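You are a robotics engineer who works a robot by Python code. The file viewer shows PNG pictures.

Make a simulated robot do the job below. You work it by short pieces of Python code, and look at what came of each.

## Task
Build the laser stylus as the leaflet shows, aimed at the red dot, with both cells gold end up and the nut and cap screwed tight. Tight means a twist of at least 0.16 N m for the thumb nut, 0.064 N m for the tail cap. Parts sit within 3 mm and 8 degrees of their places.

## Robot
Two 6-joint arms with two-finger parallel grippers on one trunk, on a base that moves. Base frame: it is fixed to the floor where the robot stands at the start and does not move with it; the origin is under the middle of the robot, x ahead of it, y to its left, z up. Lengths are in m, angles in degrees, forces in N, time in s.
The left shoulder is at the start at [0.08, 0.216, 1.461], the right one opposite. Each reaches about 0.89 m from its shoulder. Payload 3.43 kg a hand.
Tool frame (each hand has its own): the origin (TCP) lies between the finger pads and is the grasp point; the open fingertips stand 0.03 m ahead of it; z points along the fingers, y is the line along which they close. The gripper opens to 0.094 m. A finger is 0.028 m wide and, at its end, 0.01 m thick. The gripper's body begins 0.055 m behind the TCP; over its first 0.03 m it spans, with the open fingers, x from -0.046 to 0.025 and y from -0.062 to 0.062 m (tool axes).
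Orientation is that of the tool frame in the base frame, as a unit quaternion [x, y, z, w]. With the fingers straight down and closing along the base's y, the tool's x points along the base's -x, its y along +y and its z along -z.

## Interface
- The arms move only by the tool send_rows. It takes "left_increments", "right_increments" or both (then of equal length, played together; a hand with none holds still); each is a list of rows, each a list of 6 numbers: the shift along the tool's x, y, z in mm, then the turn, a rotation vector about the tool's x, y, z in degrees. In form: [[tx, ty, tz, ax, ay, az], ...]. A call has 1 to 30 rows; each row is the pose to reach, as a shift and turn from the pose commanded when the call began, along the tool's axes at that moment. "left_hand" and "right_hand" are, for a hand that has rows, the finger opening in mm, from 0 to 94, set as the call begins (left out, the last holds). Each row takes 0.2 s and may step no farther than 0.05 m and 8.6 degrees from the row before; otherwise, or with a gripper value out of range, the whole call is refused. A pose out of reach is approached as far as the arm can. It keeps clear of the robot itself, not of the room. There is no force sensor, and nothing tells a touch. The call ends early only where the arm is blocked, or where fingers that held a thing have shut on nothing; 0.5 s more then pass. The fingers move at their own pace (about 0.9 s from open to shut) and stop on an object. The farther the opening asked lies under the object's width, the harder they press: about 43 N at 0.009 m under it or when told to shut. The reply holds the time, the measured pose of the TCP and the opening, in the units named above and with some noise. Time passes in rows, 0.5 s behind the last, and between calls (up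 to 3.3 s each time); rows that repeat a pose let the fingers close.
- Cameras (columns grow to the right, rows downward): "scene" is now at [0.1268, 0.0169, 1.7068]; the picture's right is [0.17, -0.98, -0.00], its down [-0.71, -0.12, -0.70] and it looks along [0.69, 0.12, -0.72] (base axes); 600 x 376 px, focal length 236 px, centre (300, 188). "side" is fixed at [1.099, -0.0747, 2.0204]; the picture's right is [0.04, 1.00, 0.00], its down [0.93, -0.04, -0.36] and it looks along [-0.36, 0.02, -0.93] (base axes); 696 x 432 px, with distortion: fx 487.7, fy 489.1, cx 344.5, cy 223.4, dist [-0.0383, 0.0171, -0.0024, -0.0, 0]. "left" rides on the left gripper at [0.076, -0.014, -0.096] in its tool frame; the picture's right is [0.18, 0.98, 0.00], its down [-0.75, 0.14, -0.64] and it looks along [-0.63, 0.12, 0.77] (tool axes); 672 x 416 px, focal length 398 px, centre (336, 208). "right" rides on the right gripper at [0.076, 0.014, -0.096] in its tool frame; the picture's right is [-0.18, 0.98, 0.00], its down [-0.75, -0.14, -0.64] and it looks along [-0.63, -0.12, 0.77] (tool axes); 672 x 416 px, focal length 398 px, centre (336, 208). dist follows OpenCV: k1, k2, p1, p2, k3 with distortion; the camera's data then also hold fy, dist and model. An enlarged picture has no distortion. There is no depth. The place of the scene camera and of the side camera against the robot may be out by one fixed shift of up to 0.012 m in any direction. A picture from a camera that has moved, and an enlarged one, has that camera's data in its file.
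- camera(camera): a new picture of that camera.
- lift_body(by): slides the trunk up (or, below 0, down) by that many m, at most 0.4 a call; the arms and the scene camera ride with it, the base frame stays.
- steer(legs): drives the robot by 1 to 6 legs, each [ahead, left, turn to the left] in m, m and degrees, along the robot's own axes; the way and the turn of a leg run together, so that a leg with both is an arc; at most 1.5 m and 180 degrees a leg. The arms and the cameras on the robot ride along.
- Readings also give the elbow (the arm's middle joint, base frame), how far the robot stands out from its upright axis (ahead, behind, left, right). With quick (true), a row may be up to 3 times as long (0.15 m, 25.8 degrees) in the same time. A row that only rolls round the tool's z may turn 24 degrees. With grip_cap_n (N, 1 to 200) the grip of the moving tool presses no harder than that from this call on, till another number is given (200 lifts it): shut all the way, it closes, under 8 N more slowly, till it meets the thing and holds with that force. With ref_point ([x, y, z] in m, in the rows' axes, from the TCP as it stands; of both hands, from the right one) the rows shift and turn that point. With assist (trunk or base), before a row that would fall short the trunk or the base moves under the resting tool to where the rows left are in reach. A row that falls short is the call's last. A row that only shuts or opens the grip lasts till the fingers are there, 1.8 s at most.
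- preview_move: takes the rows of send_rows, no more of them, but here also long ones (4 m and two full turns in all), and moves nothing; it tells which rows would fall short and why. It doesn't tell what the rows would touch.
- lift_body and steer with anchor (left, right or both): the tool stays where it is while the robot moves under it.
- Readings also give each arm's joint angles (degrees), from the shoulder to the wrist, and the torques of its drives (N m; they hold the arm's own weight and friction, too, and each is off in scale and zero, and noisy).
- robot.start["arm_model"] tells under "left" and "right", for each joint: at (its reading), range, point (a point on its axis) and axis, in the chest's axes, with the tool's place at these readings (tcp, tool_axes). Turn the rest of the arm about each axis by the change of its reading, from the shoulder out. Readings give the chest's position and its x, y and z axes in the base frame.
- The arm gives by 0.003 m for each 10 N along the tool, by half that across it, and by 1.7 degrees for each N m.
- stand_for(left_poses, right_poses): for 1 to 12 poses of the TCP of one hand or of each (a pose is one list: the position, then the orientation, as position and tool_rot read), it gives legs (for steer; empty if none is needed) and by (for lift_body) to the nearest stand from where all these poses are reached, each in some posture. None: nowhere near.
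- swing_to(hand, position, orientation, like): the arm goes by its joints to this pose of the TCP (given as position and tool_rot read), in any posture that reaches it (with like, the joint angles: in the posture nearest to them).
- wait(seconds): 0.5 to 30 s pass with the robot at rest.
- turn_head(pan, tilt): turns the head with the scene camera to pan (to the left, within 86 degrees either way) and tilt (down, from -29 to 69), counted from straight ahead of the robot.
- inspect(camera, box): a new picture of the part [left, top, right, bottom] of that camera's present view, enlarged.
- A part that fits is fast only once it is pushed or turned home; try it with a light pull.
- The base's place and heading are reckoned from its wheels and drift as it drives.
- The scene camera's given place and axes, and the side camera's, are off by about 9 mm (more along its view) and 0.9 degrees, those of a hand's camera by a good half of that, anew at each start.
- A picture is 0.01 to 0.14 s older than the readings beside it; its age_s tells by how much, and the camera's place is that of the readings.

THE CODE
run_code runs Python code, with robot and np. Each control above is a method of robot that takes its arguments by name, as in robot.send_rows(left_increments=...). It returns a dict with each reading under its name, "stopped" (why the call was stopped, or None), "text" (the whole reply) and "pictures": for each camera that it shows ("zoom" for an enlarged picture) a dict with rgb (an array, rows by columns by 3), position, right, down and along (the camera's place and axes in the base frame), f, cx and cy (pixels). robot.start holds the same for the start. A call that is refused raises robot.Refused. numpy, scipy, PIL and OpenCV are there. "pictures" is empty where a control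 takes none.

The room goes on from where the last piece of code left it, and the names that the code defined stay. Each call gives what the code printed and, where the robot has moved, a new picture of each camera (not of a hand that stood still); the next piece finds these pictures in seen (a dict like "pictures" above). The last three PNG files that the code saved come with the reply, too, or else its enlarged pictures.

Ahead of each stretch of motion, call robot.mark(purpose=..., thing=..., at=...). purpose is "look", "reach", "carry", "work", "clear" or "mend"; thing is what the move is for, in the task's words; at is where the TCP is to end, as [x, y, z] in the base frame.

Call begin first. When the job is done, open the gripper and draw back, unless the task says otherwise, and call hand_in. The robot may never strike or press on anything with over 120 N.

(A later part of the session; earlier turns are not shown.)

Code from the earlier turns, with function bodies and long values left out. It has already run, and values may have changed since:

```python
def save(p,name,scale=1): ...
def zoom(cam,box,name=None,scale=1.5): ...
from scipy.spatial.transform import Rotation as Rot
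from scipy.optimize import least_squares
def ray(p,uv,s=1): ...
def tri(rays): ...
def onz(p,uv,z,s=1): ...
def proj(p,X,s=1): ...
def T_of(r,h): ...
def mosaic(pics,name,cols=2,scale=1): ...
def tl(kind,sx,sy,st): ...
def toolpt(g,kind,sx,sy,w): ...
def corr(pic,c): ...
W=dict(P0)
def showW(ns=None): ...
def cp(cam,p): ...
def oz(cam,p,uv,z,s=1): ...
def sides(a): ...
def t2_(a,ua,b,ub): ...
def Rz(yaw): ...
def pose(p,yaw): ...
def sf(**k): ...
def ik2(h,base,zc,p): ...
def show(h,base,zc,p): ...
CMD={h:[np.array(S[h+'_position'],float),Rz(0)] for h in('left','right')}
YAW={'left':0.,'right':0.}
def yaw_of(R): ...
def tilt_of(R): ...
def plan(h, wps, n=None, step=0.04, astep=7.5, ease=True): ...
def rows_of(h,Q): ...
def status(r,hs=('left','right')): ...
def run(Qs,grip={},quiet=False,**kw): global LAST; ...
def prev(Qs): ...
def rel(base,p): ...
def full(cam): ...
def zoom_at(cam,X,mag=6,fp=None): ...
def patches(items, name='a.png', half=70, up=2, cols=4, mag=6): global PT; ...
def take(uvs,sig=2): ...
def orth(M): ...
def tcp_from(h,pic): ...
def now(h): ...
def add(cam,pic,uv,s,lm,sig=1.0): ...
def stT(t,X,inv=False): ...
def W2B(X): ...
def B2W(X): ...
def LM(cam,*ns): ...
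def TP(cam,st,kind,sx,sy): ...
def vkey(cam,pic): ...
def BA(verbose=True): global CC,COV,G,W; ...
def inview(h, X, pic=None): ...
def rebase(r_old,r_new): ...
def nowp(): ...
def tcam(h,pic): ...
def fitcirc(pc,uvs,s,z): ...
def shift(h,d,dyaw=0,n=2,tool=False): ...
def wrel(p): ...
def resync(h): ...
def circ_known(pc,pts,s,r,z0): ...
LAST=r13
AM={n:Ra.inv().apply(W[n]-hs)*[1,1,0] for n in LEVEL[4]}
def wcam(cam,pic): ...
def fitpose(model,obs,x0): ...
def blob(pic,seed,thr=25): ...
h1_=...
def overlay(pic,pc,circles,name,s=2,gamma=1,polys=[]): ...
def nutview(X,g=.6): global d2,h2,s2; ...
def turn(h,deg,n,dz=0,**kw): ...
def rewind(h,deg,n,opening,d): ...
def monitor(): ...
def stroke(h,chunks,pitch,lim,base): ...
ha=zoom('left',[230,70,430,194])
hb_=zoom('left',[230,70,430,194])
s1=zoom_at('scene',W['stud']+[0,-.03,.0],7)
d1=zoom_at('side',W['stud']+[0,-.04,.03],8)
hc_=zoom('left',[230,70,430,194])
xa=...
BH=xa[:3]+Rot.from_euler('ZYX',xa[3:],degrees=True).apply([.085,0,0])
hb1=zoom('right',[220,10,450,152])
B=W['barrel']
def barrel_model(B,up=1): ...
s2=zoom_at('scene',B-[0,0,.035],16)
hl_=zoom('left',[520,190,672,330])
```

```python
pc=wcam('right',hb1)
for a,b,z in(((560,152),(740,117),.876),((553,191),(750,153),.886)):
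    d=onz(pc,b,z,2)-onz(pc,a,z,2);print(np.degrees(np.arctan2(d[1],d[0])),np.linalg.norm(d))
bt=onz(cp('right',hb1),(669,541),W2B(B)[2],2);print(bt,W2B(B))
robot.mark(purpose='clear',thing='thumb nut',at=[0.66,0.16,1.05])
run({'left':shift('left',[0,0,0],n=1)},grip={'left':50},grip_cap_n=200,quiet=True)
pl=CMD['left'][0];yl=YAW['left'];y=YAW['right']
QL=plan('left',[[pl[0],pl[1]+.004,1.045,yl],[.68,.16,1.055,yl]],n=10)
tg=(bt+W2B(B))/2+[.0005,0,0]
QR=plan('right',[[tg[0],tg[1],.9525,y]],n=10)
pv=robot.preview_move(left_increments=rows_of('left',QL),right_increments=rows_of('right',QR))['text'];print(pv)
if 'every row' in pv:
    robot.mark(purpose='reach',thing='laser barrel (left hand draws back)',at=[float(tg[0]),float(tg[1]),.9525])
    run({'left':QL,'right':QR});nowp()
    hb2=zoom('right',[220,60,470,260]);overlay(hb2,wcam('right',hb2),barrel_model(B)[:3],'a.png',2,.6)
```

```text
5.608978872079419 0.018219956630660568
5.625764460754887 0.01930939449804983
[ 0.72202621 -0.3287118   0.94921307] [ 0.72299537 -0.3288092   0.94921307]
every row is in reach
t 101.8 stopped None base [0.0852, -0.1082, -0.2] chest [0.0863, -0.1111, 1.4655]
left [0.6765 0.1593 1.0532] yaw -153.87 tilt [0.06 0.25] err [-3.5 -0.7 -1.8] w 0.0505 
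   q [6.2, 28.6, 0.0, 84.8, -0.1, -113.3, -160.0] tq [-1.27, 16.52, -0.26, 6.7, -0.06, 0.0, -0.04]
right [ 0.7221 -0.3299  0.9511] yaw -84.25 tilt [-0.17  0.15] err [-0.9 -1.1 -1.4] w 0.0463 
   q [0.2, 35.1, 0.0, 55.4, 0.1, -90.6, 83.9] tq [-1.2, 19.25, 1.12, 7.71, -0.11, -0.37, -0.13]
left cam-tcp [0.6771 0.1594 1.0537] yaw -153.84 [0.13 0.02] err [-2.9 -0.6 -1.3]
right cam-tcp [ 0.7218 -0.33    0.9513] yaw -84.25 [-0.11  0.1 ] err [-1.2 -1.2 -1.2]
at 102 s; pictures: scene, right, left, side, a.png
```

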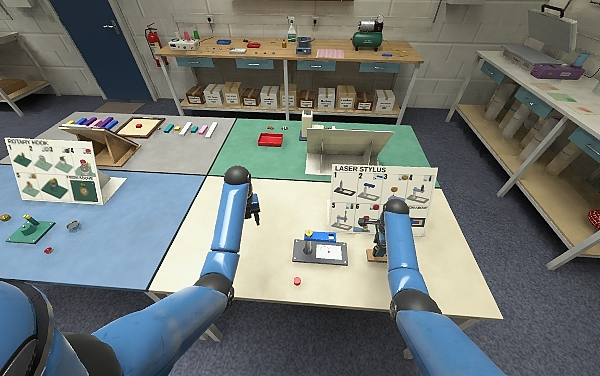

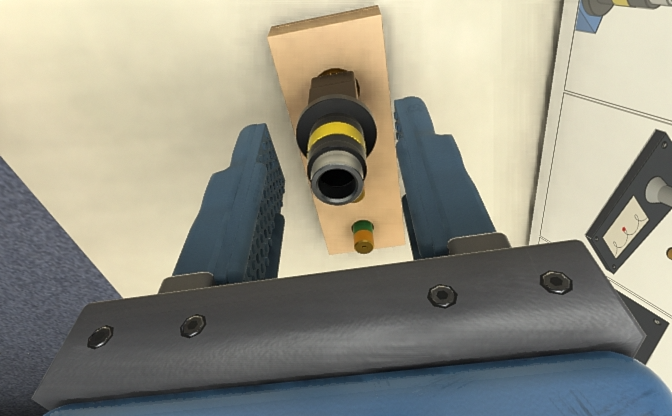

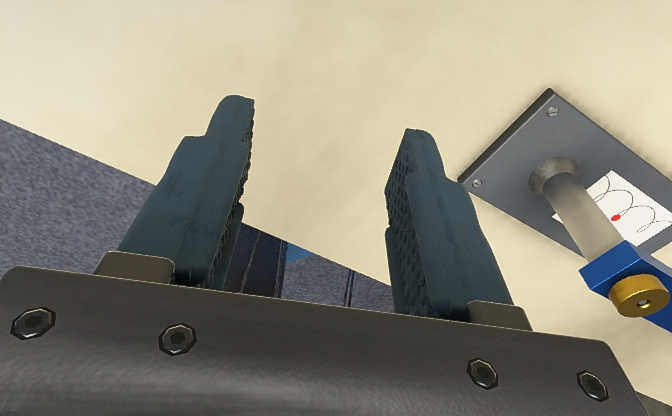

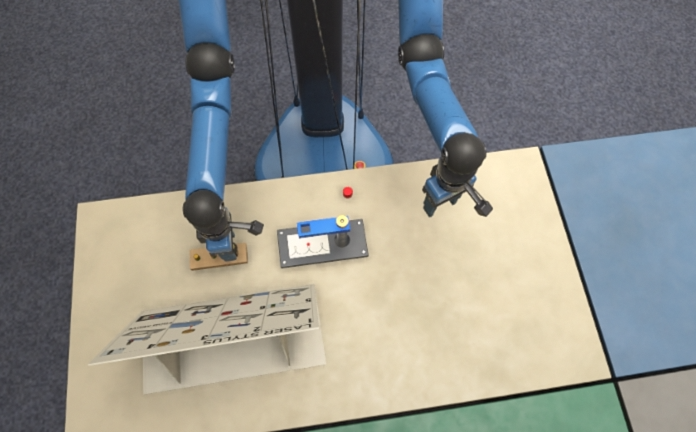

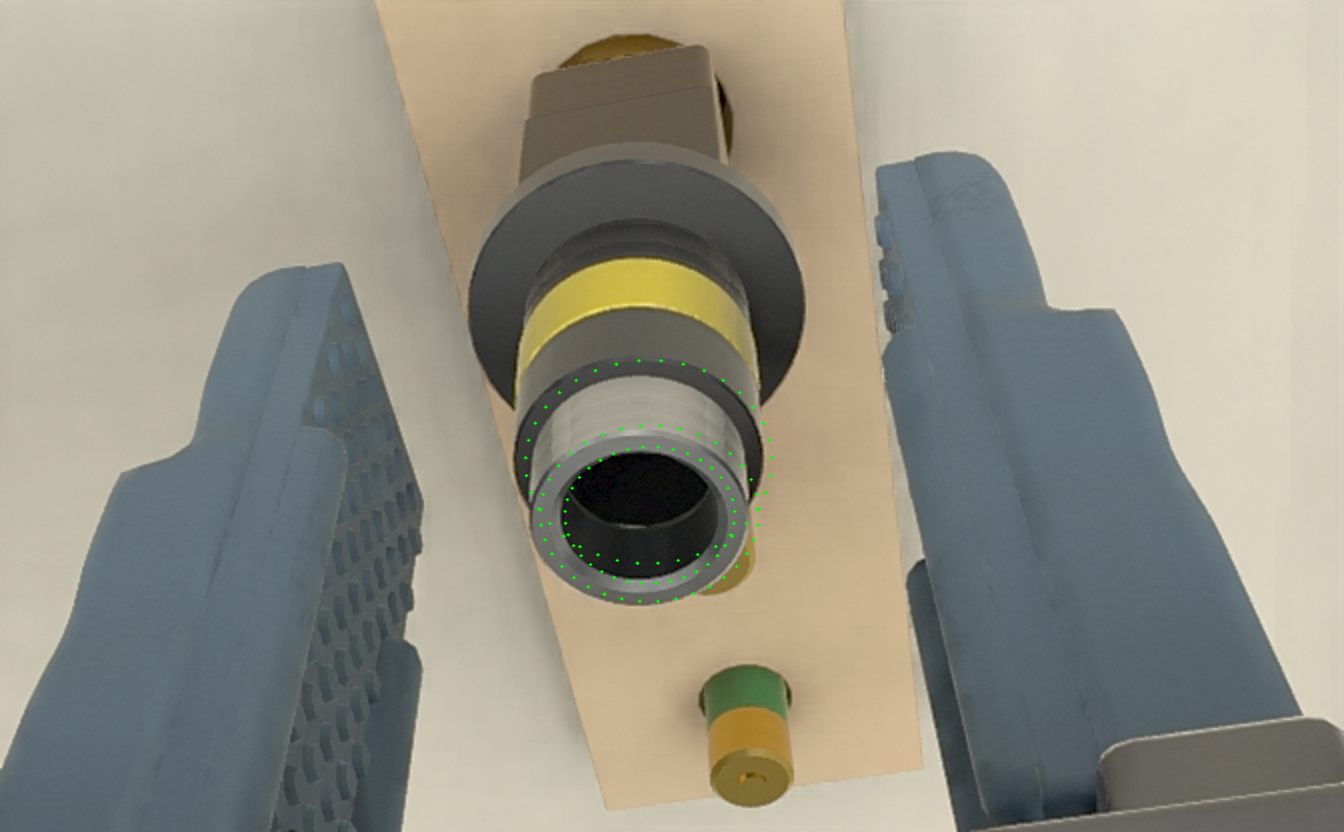

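```python
bt=onz(tcam('right',hb2),(639.5,517),.002,2);print(bt*1000)
run({'right':shift('right',[bt[0]*700,bt[1]*1000,0],tool=True,n=1)},grip={'right':0});nowp()
hb3=zoom('right',[220,60,470,260],'a.png',2)
s1=zoom_at('scene',W['stud']+[0,-.04,-.02],8);save(s1,'b.png',2)
d1=zoom_at('side',W['stud']+[0,-.04,.03],8);save(d1,'c.png',2)
```

```text
[1.27756327 0.54509376 2.        ]
t 103.1 stopped None base [0.0852, -0.1082, -0.2] chest [0.0862, -0.1108, 1.4655]
right [ 0.7214 -0.3287  0.9511] yaw -84.25 tilt [-0.01  0.16] err [-2.1 -0.9 -1.4] w 0.0196 
   q [0.1, 35.1, 0.0, 55.5, 0.1, -90.6, 84.0] tq [-0.3, 17.89, 1.15, 7.0, -0.18, -0.57, -0.17]
left cam-tcp [0.6769 0.1592 1.0537] yaw -153.82 [0.13 0.08] err [-3.1 -0.8 -1.3]
right cam-tcp [ 0.7231 -0.3278  0.9517] yaw -84.18 [0.03 0.1 ] err [-0.3  0.  -0.8]
at 103 s; pictures: scene, right, side, a.png, b.png, c.png
```

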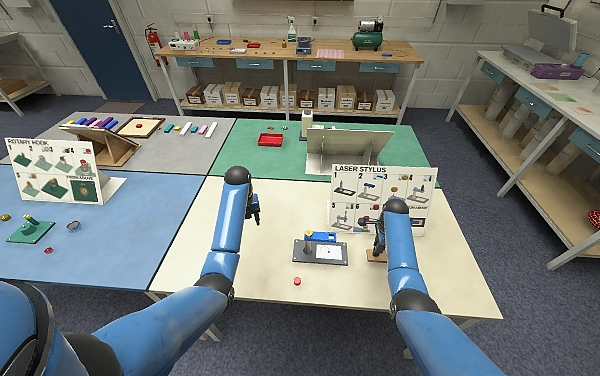

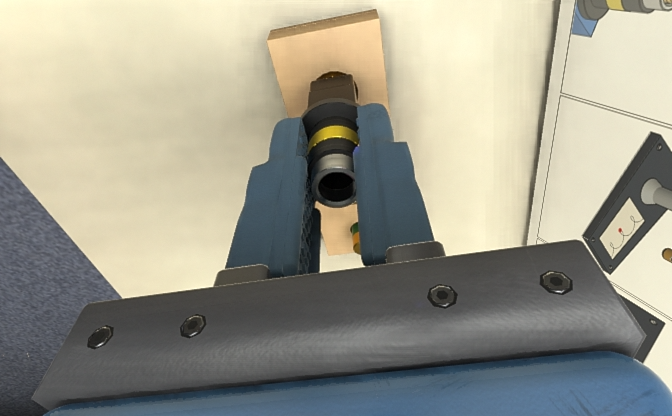

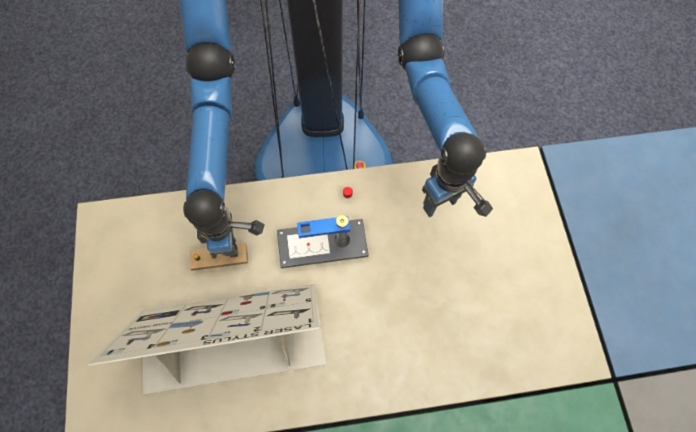

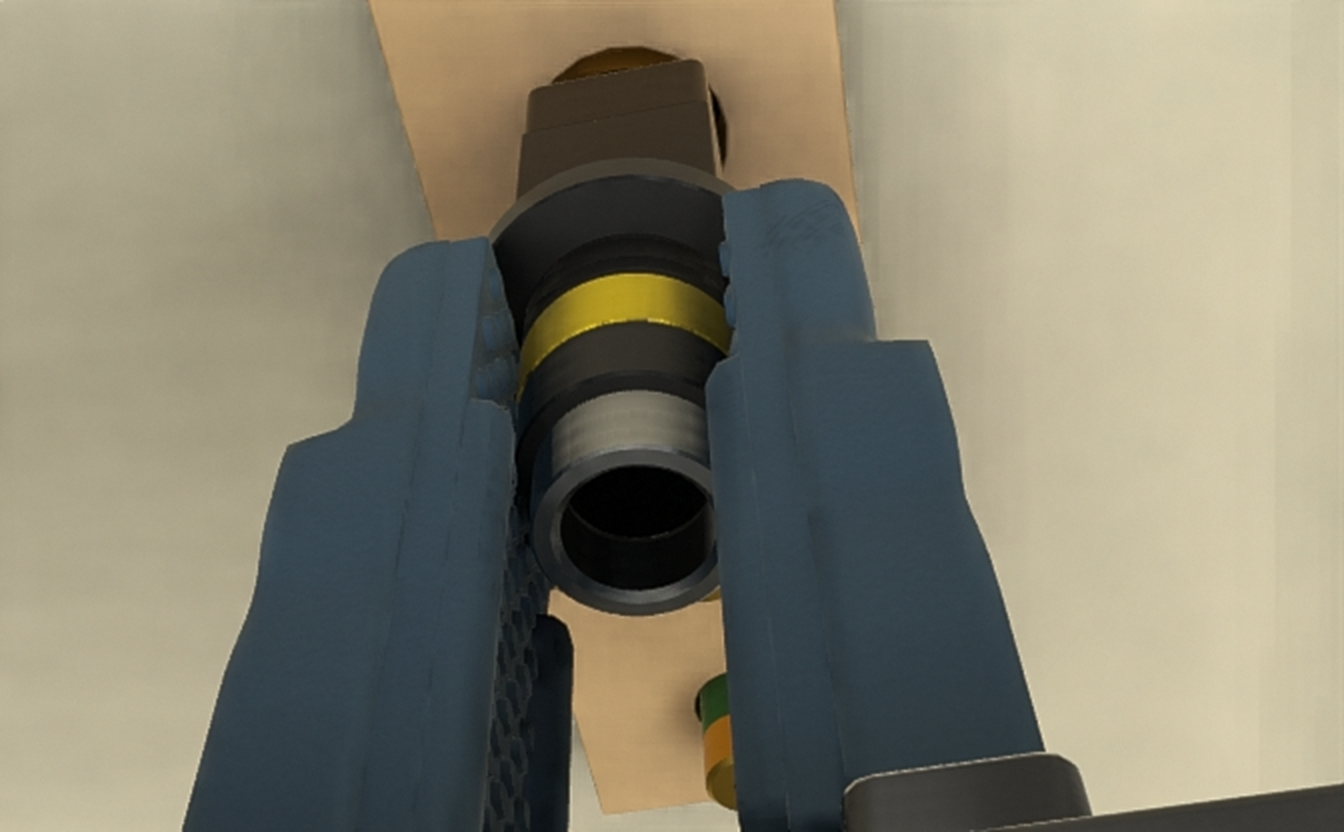

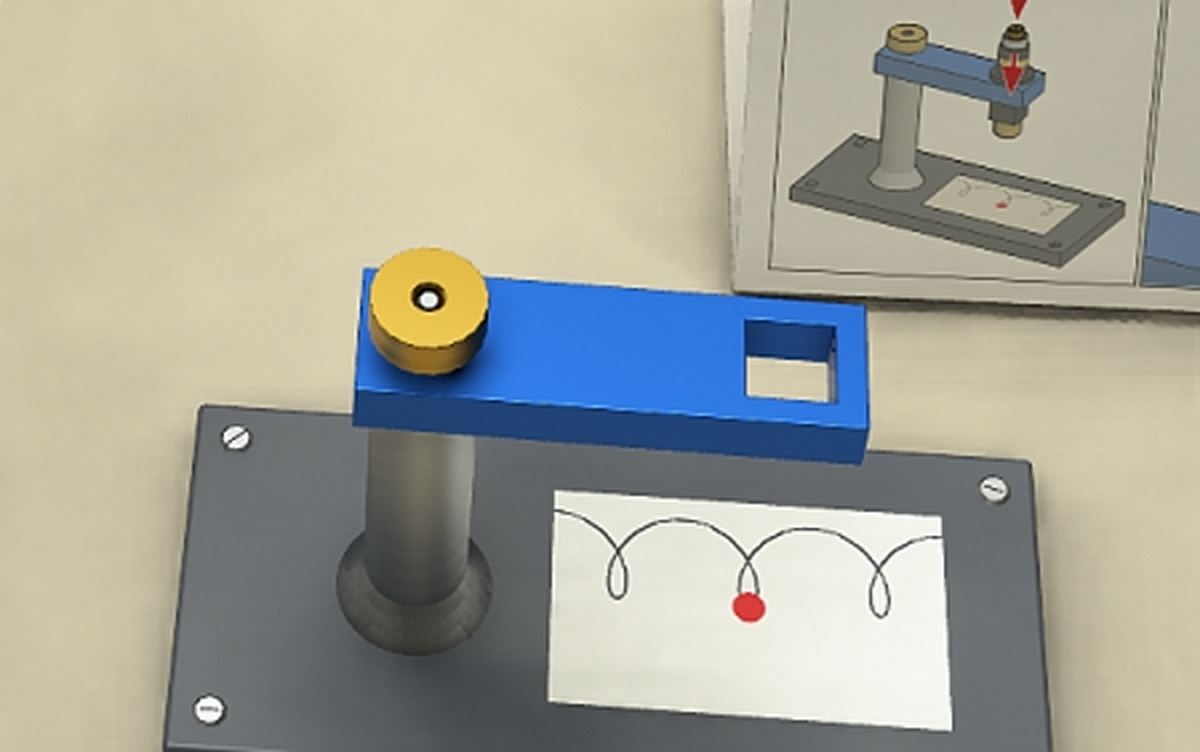

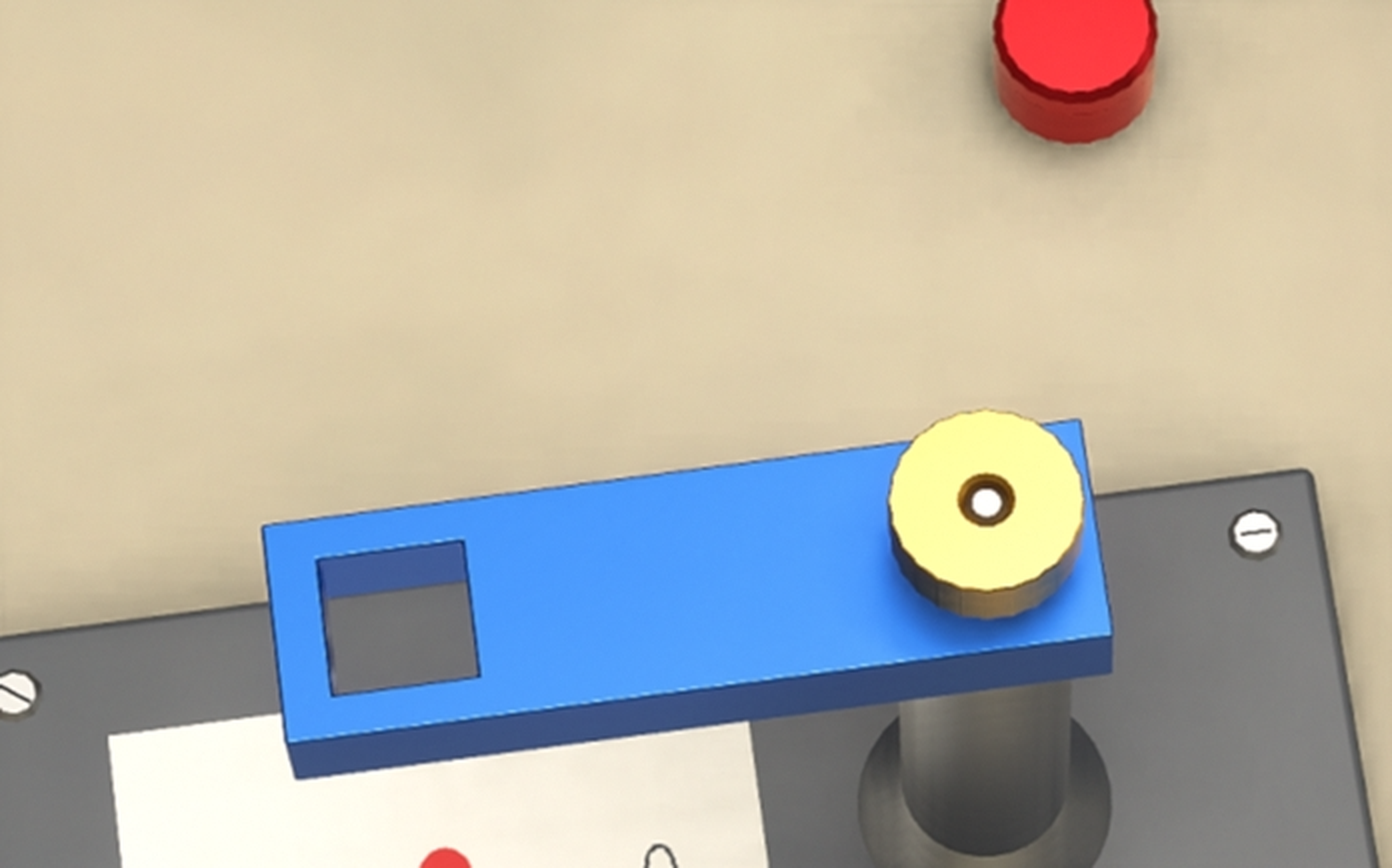

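```python
xa=fitpose(AM,[(wcam('scene',s1),2,dict(aFL=(866,305),aFR=(870,427),aNL=(364,268),aNR=(355,387),H2=(744,319),H3=(838,325),H4=(838,404),H1=(744,397))),
 (wcam('side',d1),2,dict(aNR=(1080,419),aNL=(1113,635),aFR=(261,526),aFL=(286,743),H1=(465,539),H2=(481,677),H3=(331,697),H4=(316,559)))],[.696,-.061,1.0,-84,0,0])
RA=Rot.from_euler('ZYX',xa[3:],degrees=True);BH=xa[:3]+RA.apply([.085,0,0]);print(BH)
p=CMD['right'][0];y=YAW['right'];T=W2B(BH)+[.001,0,0]
Q=np.vstack([[list(p+[0,0,d])+[y] for d in(.003,.010,.022,.045,.078)],
 [[p[0]-.001,p[1]+.012,1.062,y],[p[0]-.004,p[1]+.040,1.083,y],[p[0]-.008,p[1]+.078,1.089,y],[p[0]-.012,p[1]+.116,1.090,y],[T[0]+.003,T[1]-.034,1.089,y-.1],[T[0]+.001,T[1]-.012,1.087,y-.2],[T[0],T[1]-.002,1.085,y-.2],[T[0],T[1],1.083,y-.2]]])
pv=robot.preview_move(right_increments=rows_of('right',Q))['text'];print(pv)
def barrelview():
    global s1,d1,h1_
    s1=zoom_at('scene',BH+[0,0,.03],10);save(s1,'b.png',2)
    d1=zoom_at('side',BH+[0,0,.03],11);save(d1,'c.png',2)
    h1_=zoom('right',[230,10,440,140],'a.png',2)
if 'every row' in pv:
    robot.mark(purpose='carry',thing='laser barrel into the arm',at=[float(T[0]),float(T[1]),1.021])
    run({'right':Q});nowp();barrelview()
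```

```text
fit [ 0.6961 -0.0611  0.9854] [-84.44   0.81   0.09] rms 1.08
[ 0.70432014 -0.1457238   0.98415712]
every row is in reach
t 106.0 stopped None base [0.0852, -0.1082, -0.2] chest [0.0863, -0.111, 1.4655]
right [ 0.704  -0.1439  1.0831] yaw -84.25 tilt [-0.17  0.15] err [-1.4  0.9  0.1] w 0.0196 
   q [-18.9, 39.2, 0.0, 71.9, 0.1, -111.2, 103.0] tq [-1.64, 20.75, 1.3, 7.11, 0.0, -0.3, -0.11]
left cam-tcp [0.677  0.1591 1.0537] yaw -153.82 [0.13 0.09] err [-3.  -0.9 -1.3]
right cam-tcp [ 0.7041 -0.1444  1.0833] yaw -84.29 [-0.1  0. ] err [-1.3  0.4  0.3]
at 106 s; pictures: scene, right, side, b.png, c.png, a.png
```

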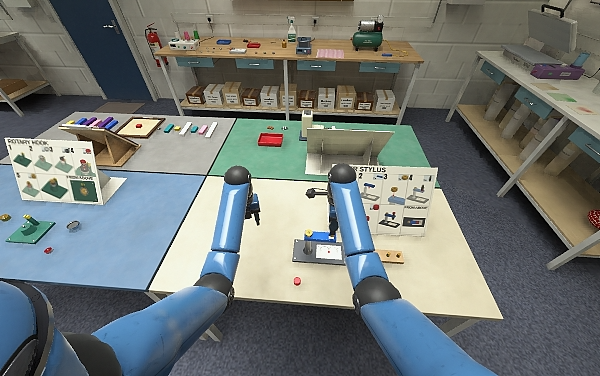

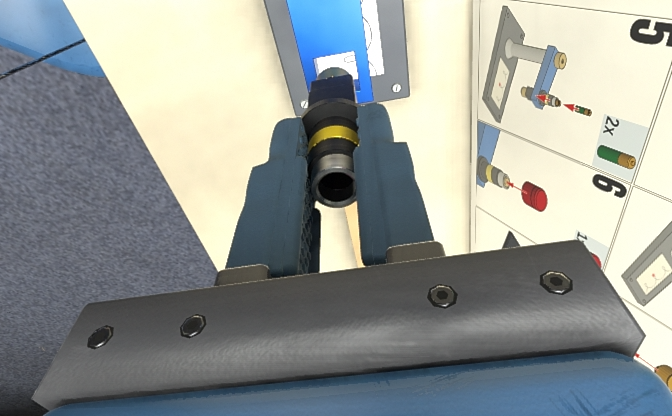

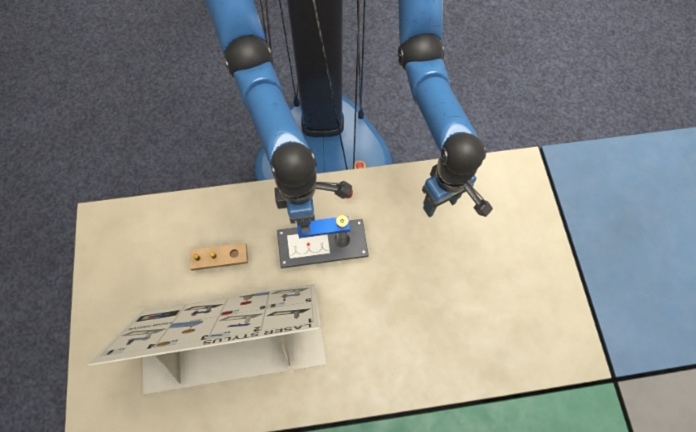

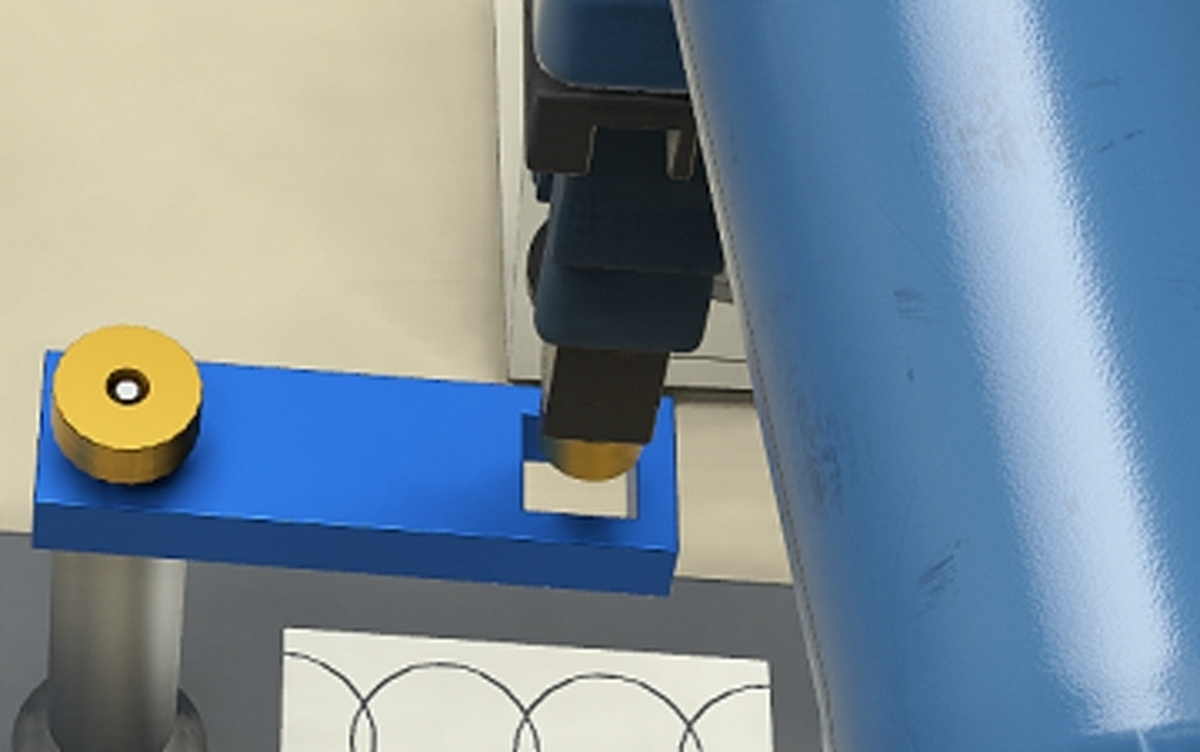

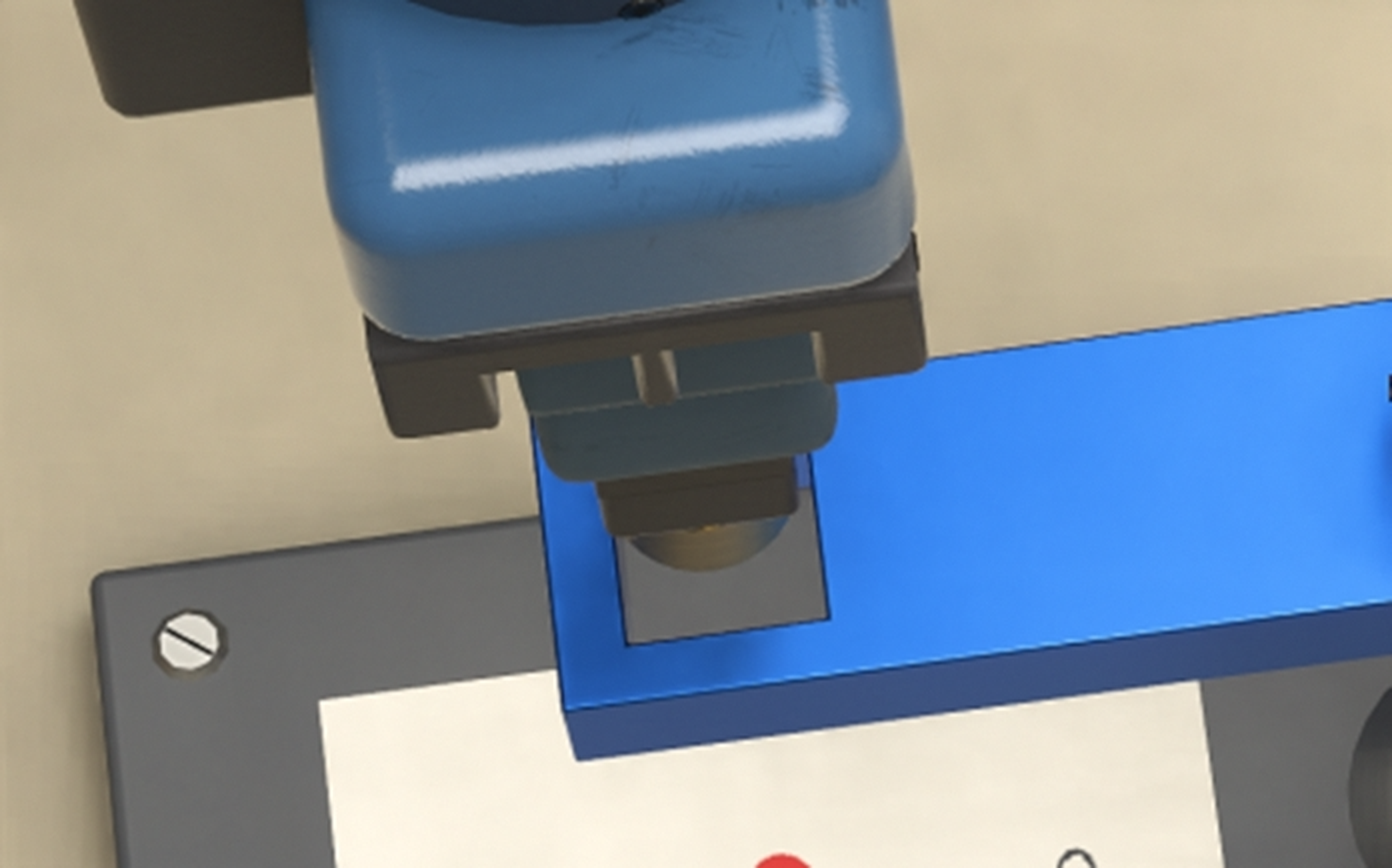

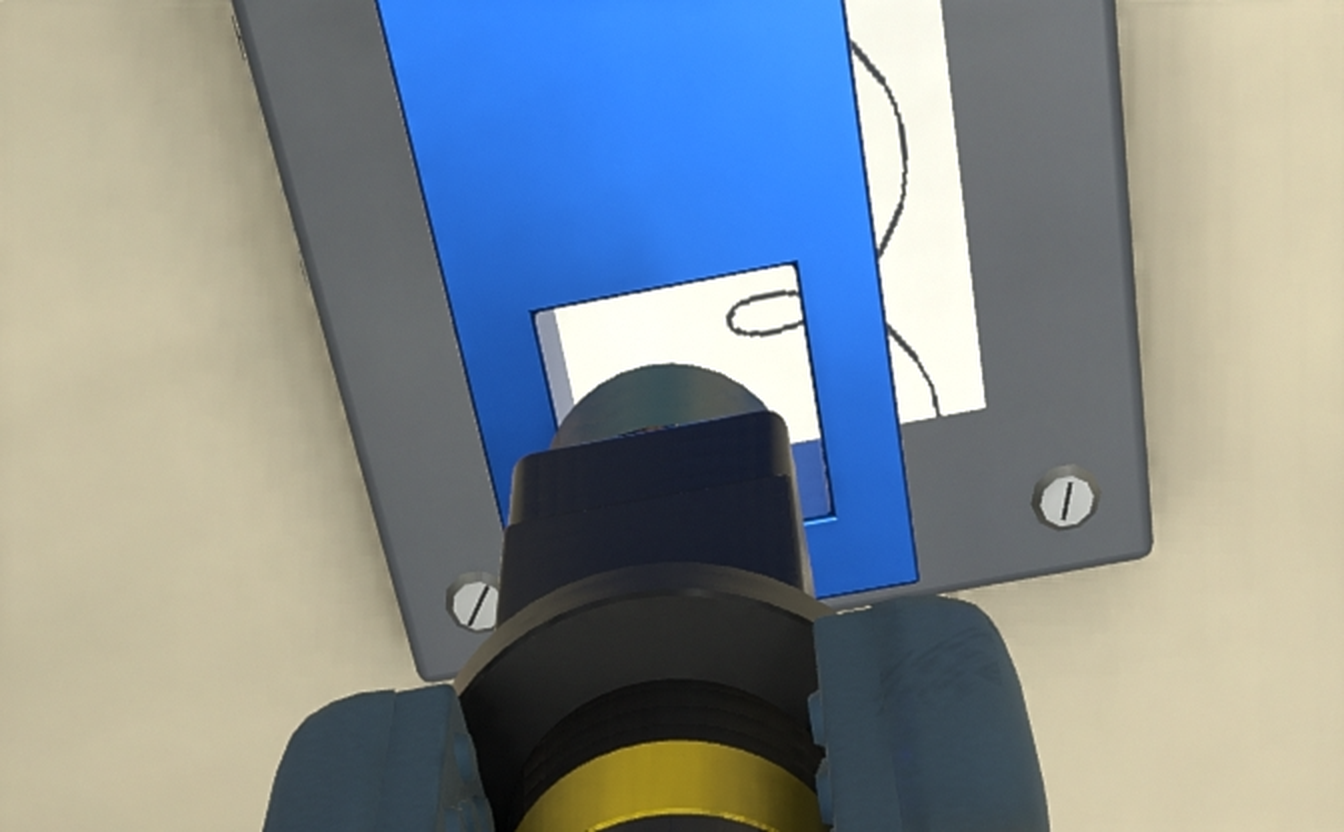

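```python
def armpt(n): return xa[:3]+RA.apply(AM[n])
def anchor(pc,obs,s,prior=.0007):
    # shift the camera so that known world points fit
    def f(d):
        q=dict(pc);q['position']=pc['position']+d;return np.r_[np.concatenate([proj(q,X,s)-uv for X,uv in obs])/1.5,d/prior]
    sol=least_squares(f,np.zeros(3),x_scale=.001);q=dict(pc);q['position']=pc['position']+sol.x;print('anchor',(sol.x*1000).round(2),sol.fun[:-3].round(1));return q
ph=anchor(wcam('right',h1_),[(armpt('H1'),(529,311)),(armpt('H2'),(798,260)),(armpt('H3'),(837,521)),(armpt('aFL'),(919,583))],2)
def f(x):
    R=Rot.from_euler('z',x[3],degrees=True);c=lambda a,b:x[:3]+R.apply([a*x[4],b*x[4],0])
    return np.r_[proj(wcam('scene',s1),c(-1,-1),2)-(546,436),proj(wcam('scene',s1),c(1,-1),2)-(650,444),proj(wcam('side',d1),c(1,1),2)-(605,538),proj(wcam('side',d1),c(-1,1),2)-(798,515),proj(ph,c(-1,-1),2)-(515,456),proj(ph,c(-1,1),2)-(784,408)]
sol=least_squares(f,[.704,-.146,1.007,-84,.0097],x_scale=[.001,.001,.001,1,.001]);print(sol.x,sol.fun.round(1),(BH-sol.x[:3])*1000)
```

```text
anchor [-0.78  0.16 -0.18] [-0.7  1.2  0.6 -0.3  0.5 -0.3 -0.5 -0.7]
[ 7.03025616e-01 -1.46344999e-01  1.00926047e+00 -8.48223117e+01
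  9.76601157e-03] [-4.8  1.6 -0.3  1.7  2.2  1.2  1.2  1.3 -0.2  1.6  0.1  2.6] [  1.29452368   0.62120154 -25.10334309]
at 106 s; pictures: none, as the robot has not moved
```

```python
p=CMD['right'][0];y=YAW['right']
run({'right':plan('right',[list(p+[.0013,.0005,-.008])+[y+.2],list(p+[.0013,.0005,-.022])+[y+.2]],n=4)});barrelview()
```

```text
t 107.4 stopped None base [0.0852, -0.1082, -0.2] chest [0.0864, -0.1109, 1.4655]
right [ 0.7054 -0.1434  1.0613] yaw -84.25 tilt [-0.17  0.15] err [-1.3  0.9  0.3] w 0.0196 
   q [-18.8, 38.7, 0.0, 68.7, 0.2, -107.4, 102.9] tq [-0.58, 20.14, 1.26, 7.19, -0.23, -0.47, -0.15]
at 107 s; pictures: scene, right, side, b.png, c.png, a.png
```

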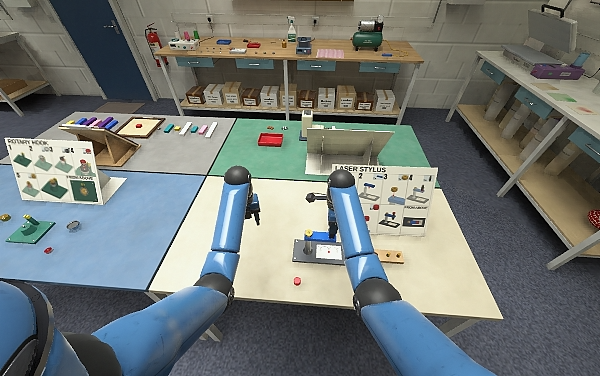

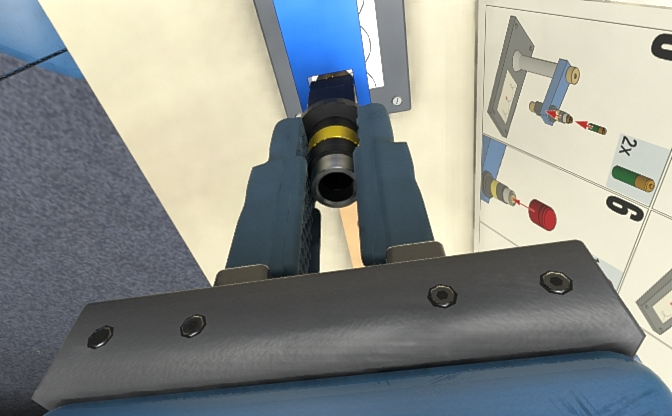

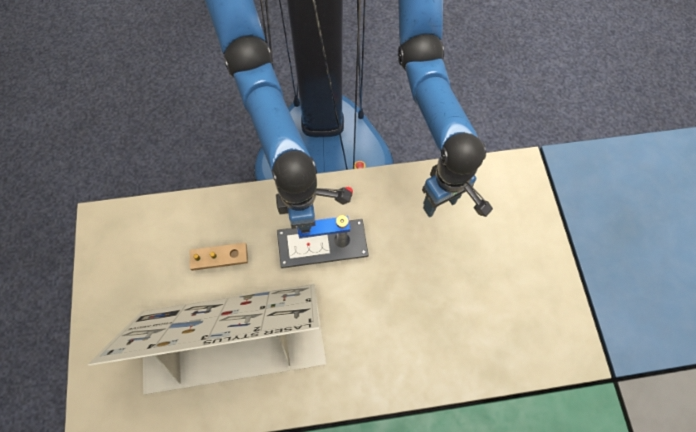

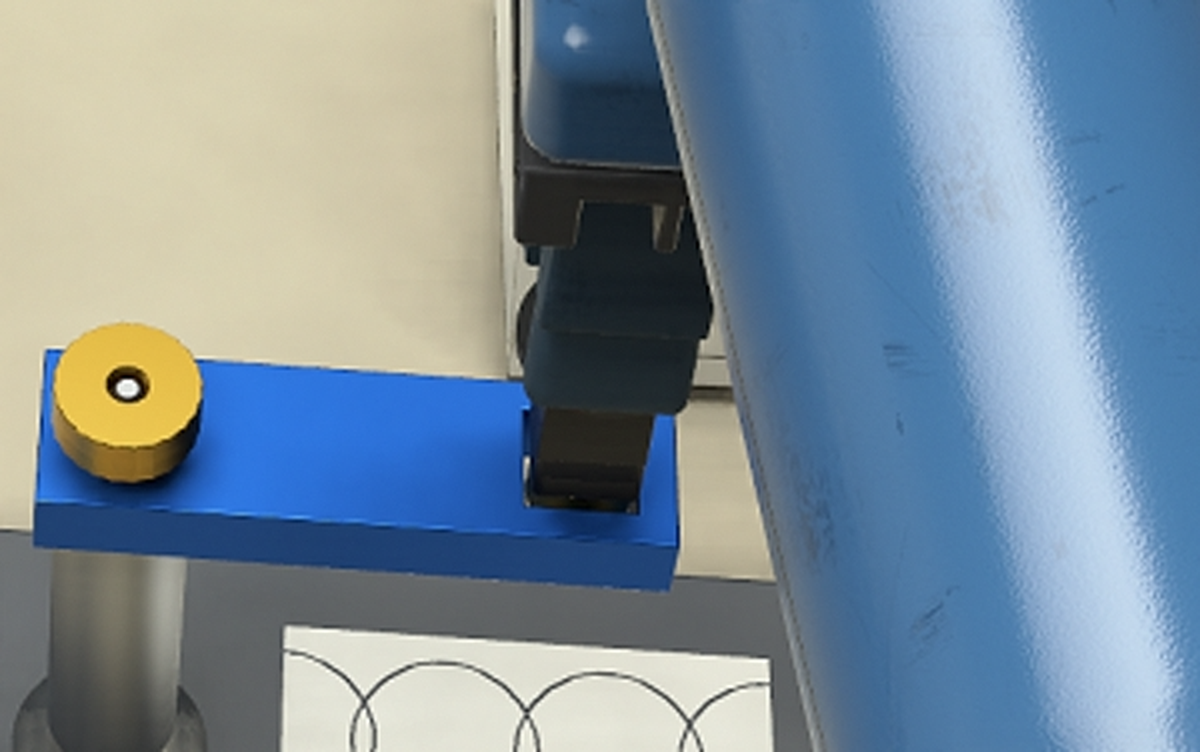

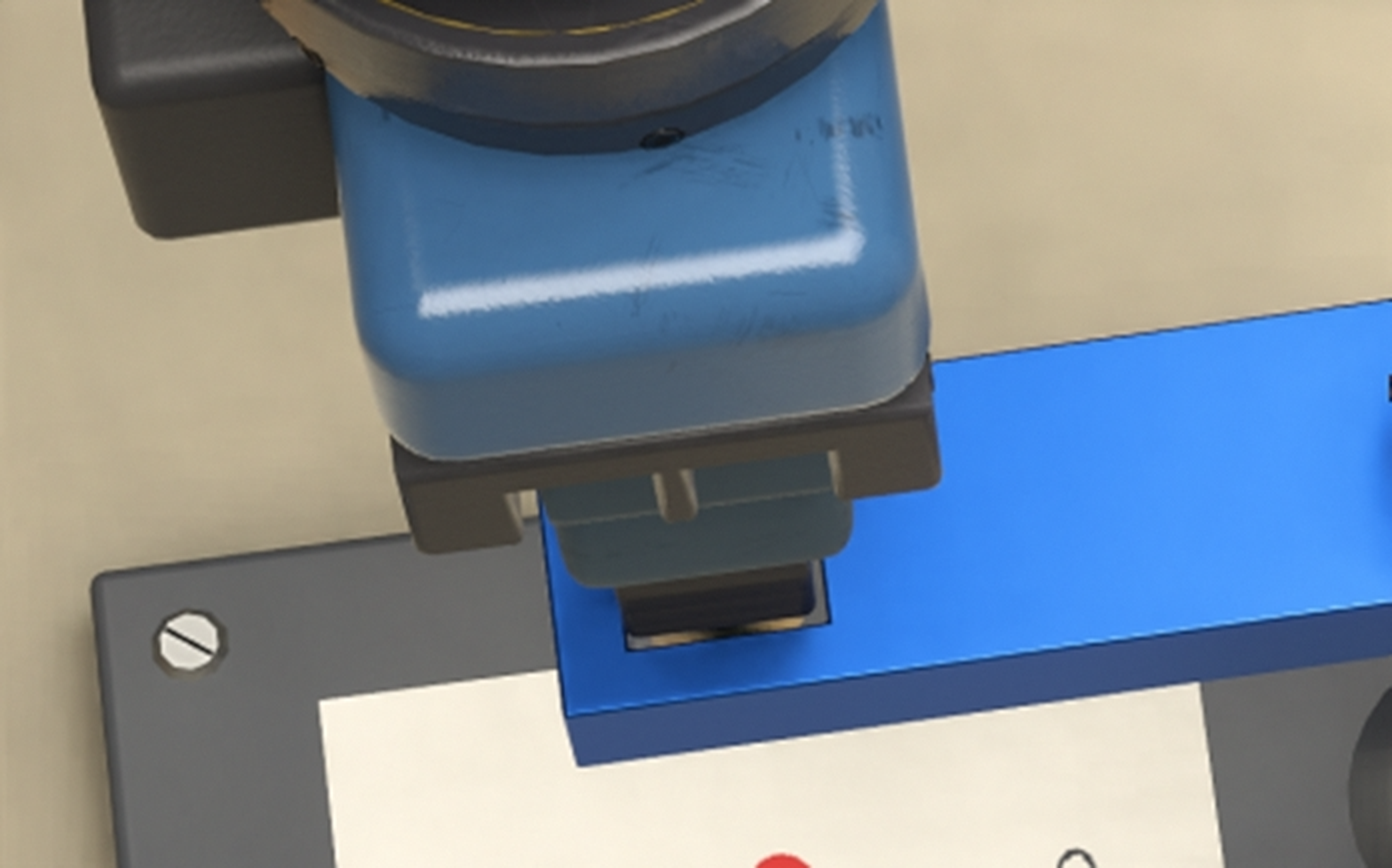

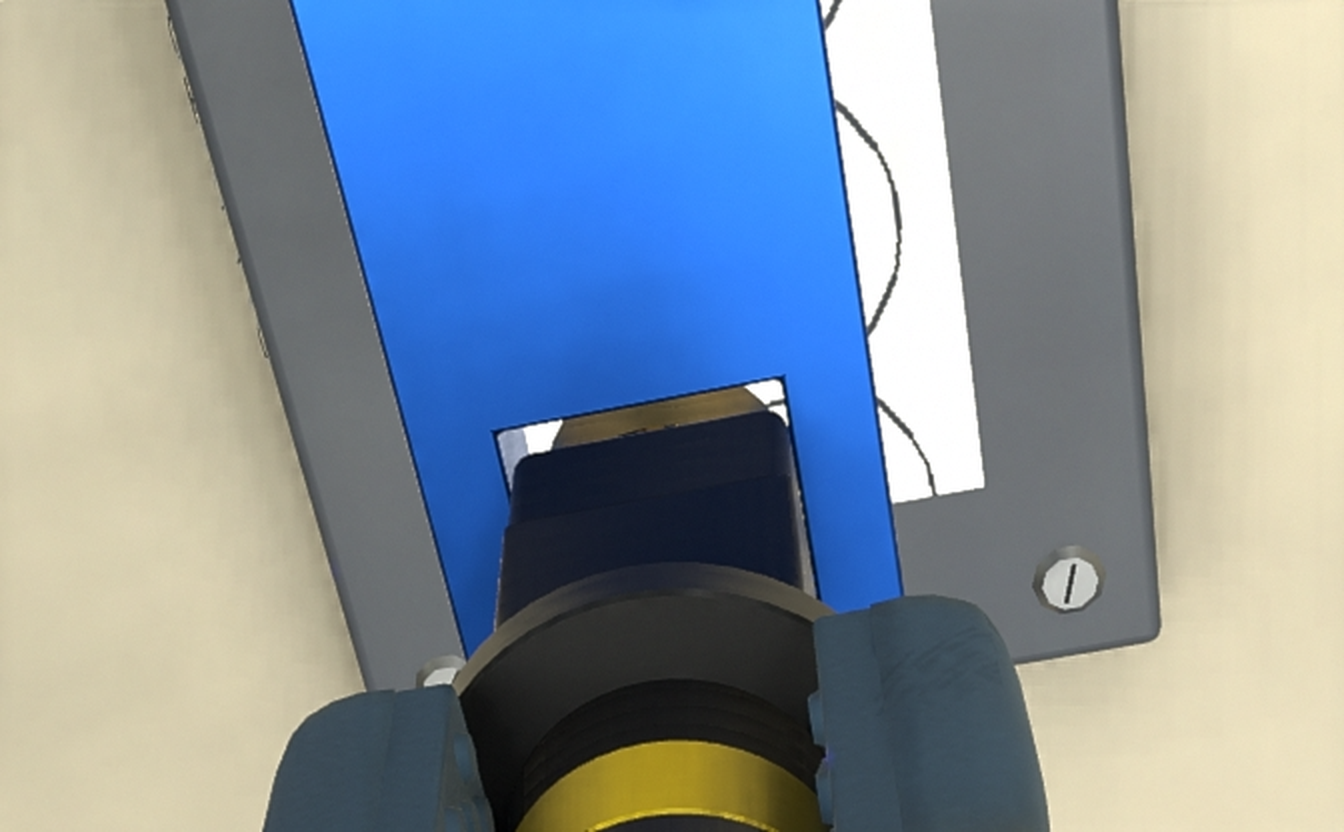

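```python
p=CMD['right'][0];y=YAW['right']
run({'right':np.array([list(p+np.array(d)/1000)+[y] for d in([-.2,.4,-1.5],[-.3,.4,-4.5],[-.3,.4,-8.5],[-.4,.4,-12.5],[-.4,.4,-16.5],[-.4,.4,-20])])});barrelview()
```

```text
t 108.8 stopped None base [0.0852, -0.1082, -0.2] chest [0.0861, -0.1104, 1.4655]
right [ 0.7065 -0.1437  1.0412] yaw -84.25 tilt [-0.18  0.32] err [0.2 0.2 0.2] w 0.0196 
   q [-18.7, 38.2, 0.0, 66.2, 0.3, -104.5, 102.8] tq [0.06, 19.39, 1.44, 6.99, -0.75, -0.4, -0.18]
at 109 s; pictures: scene, right, side, b.png, c.png, a.png
```

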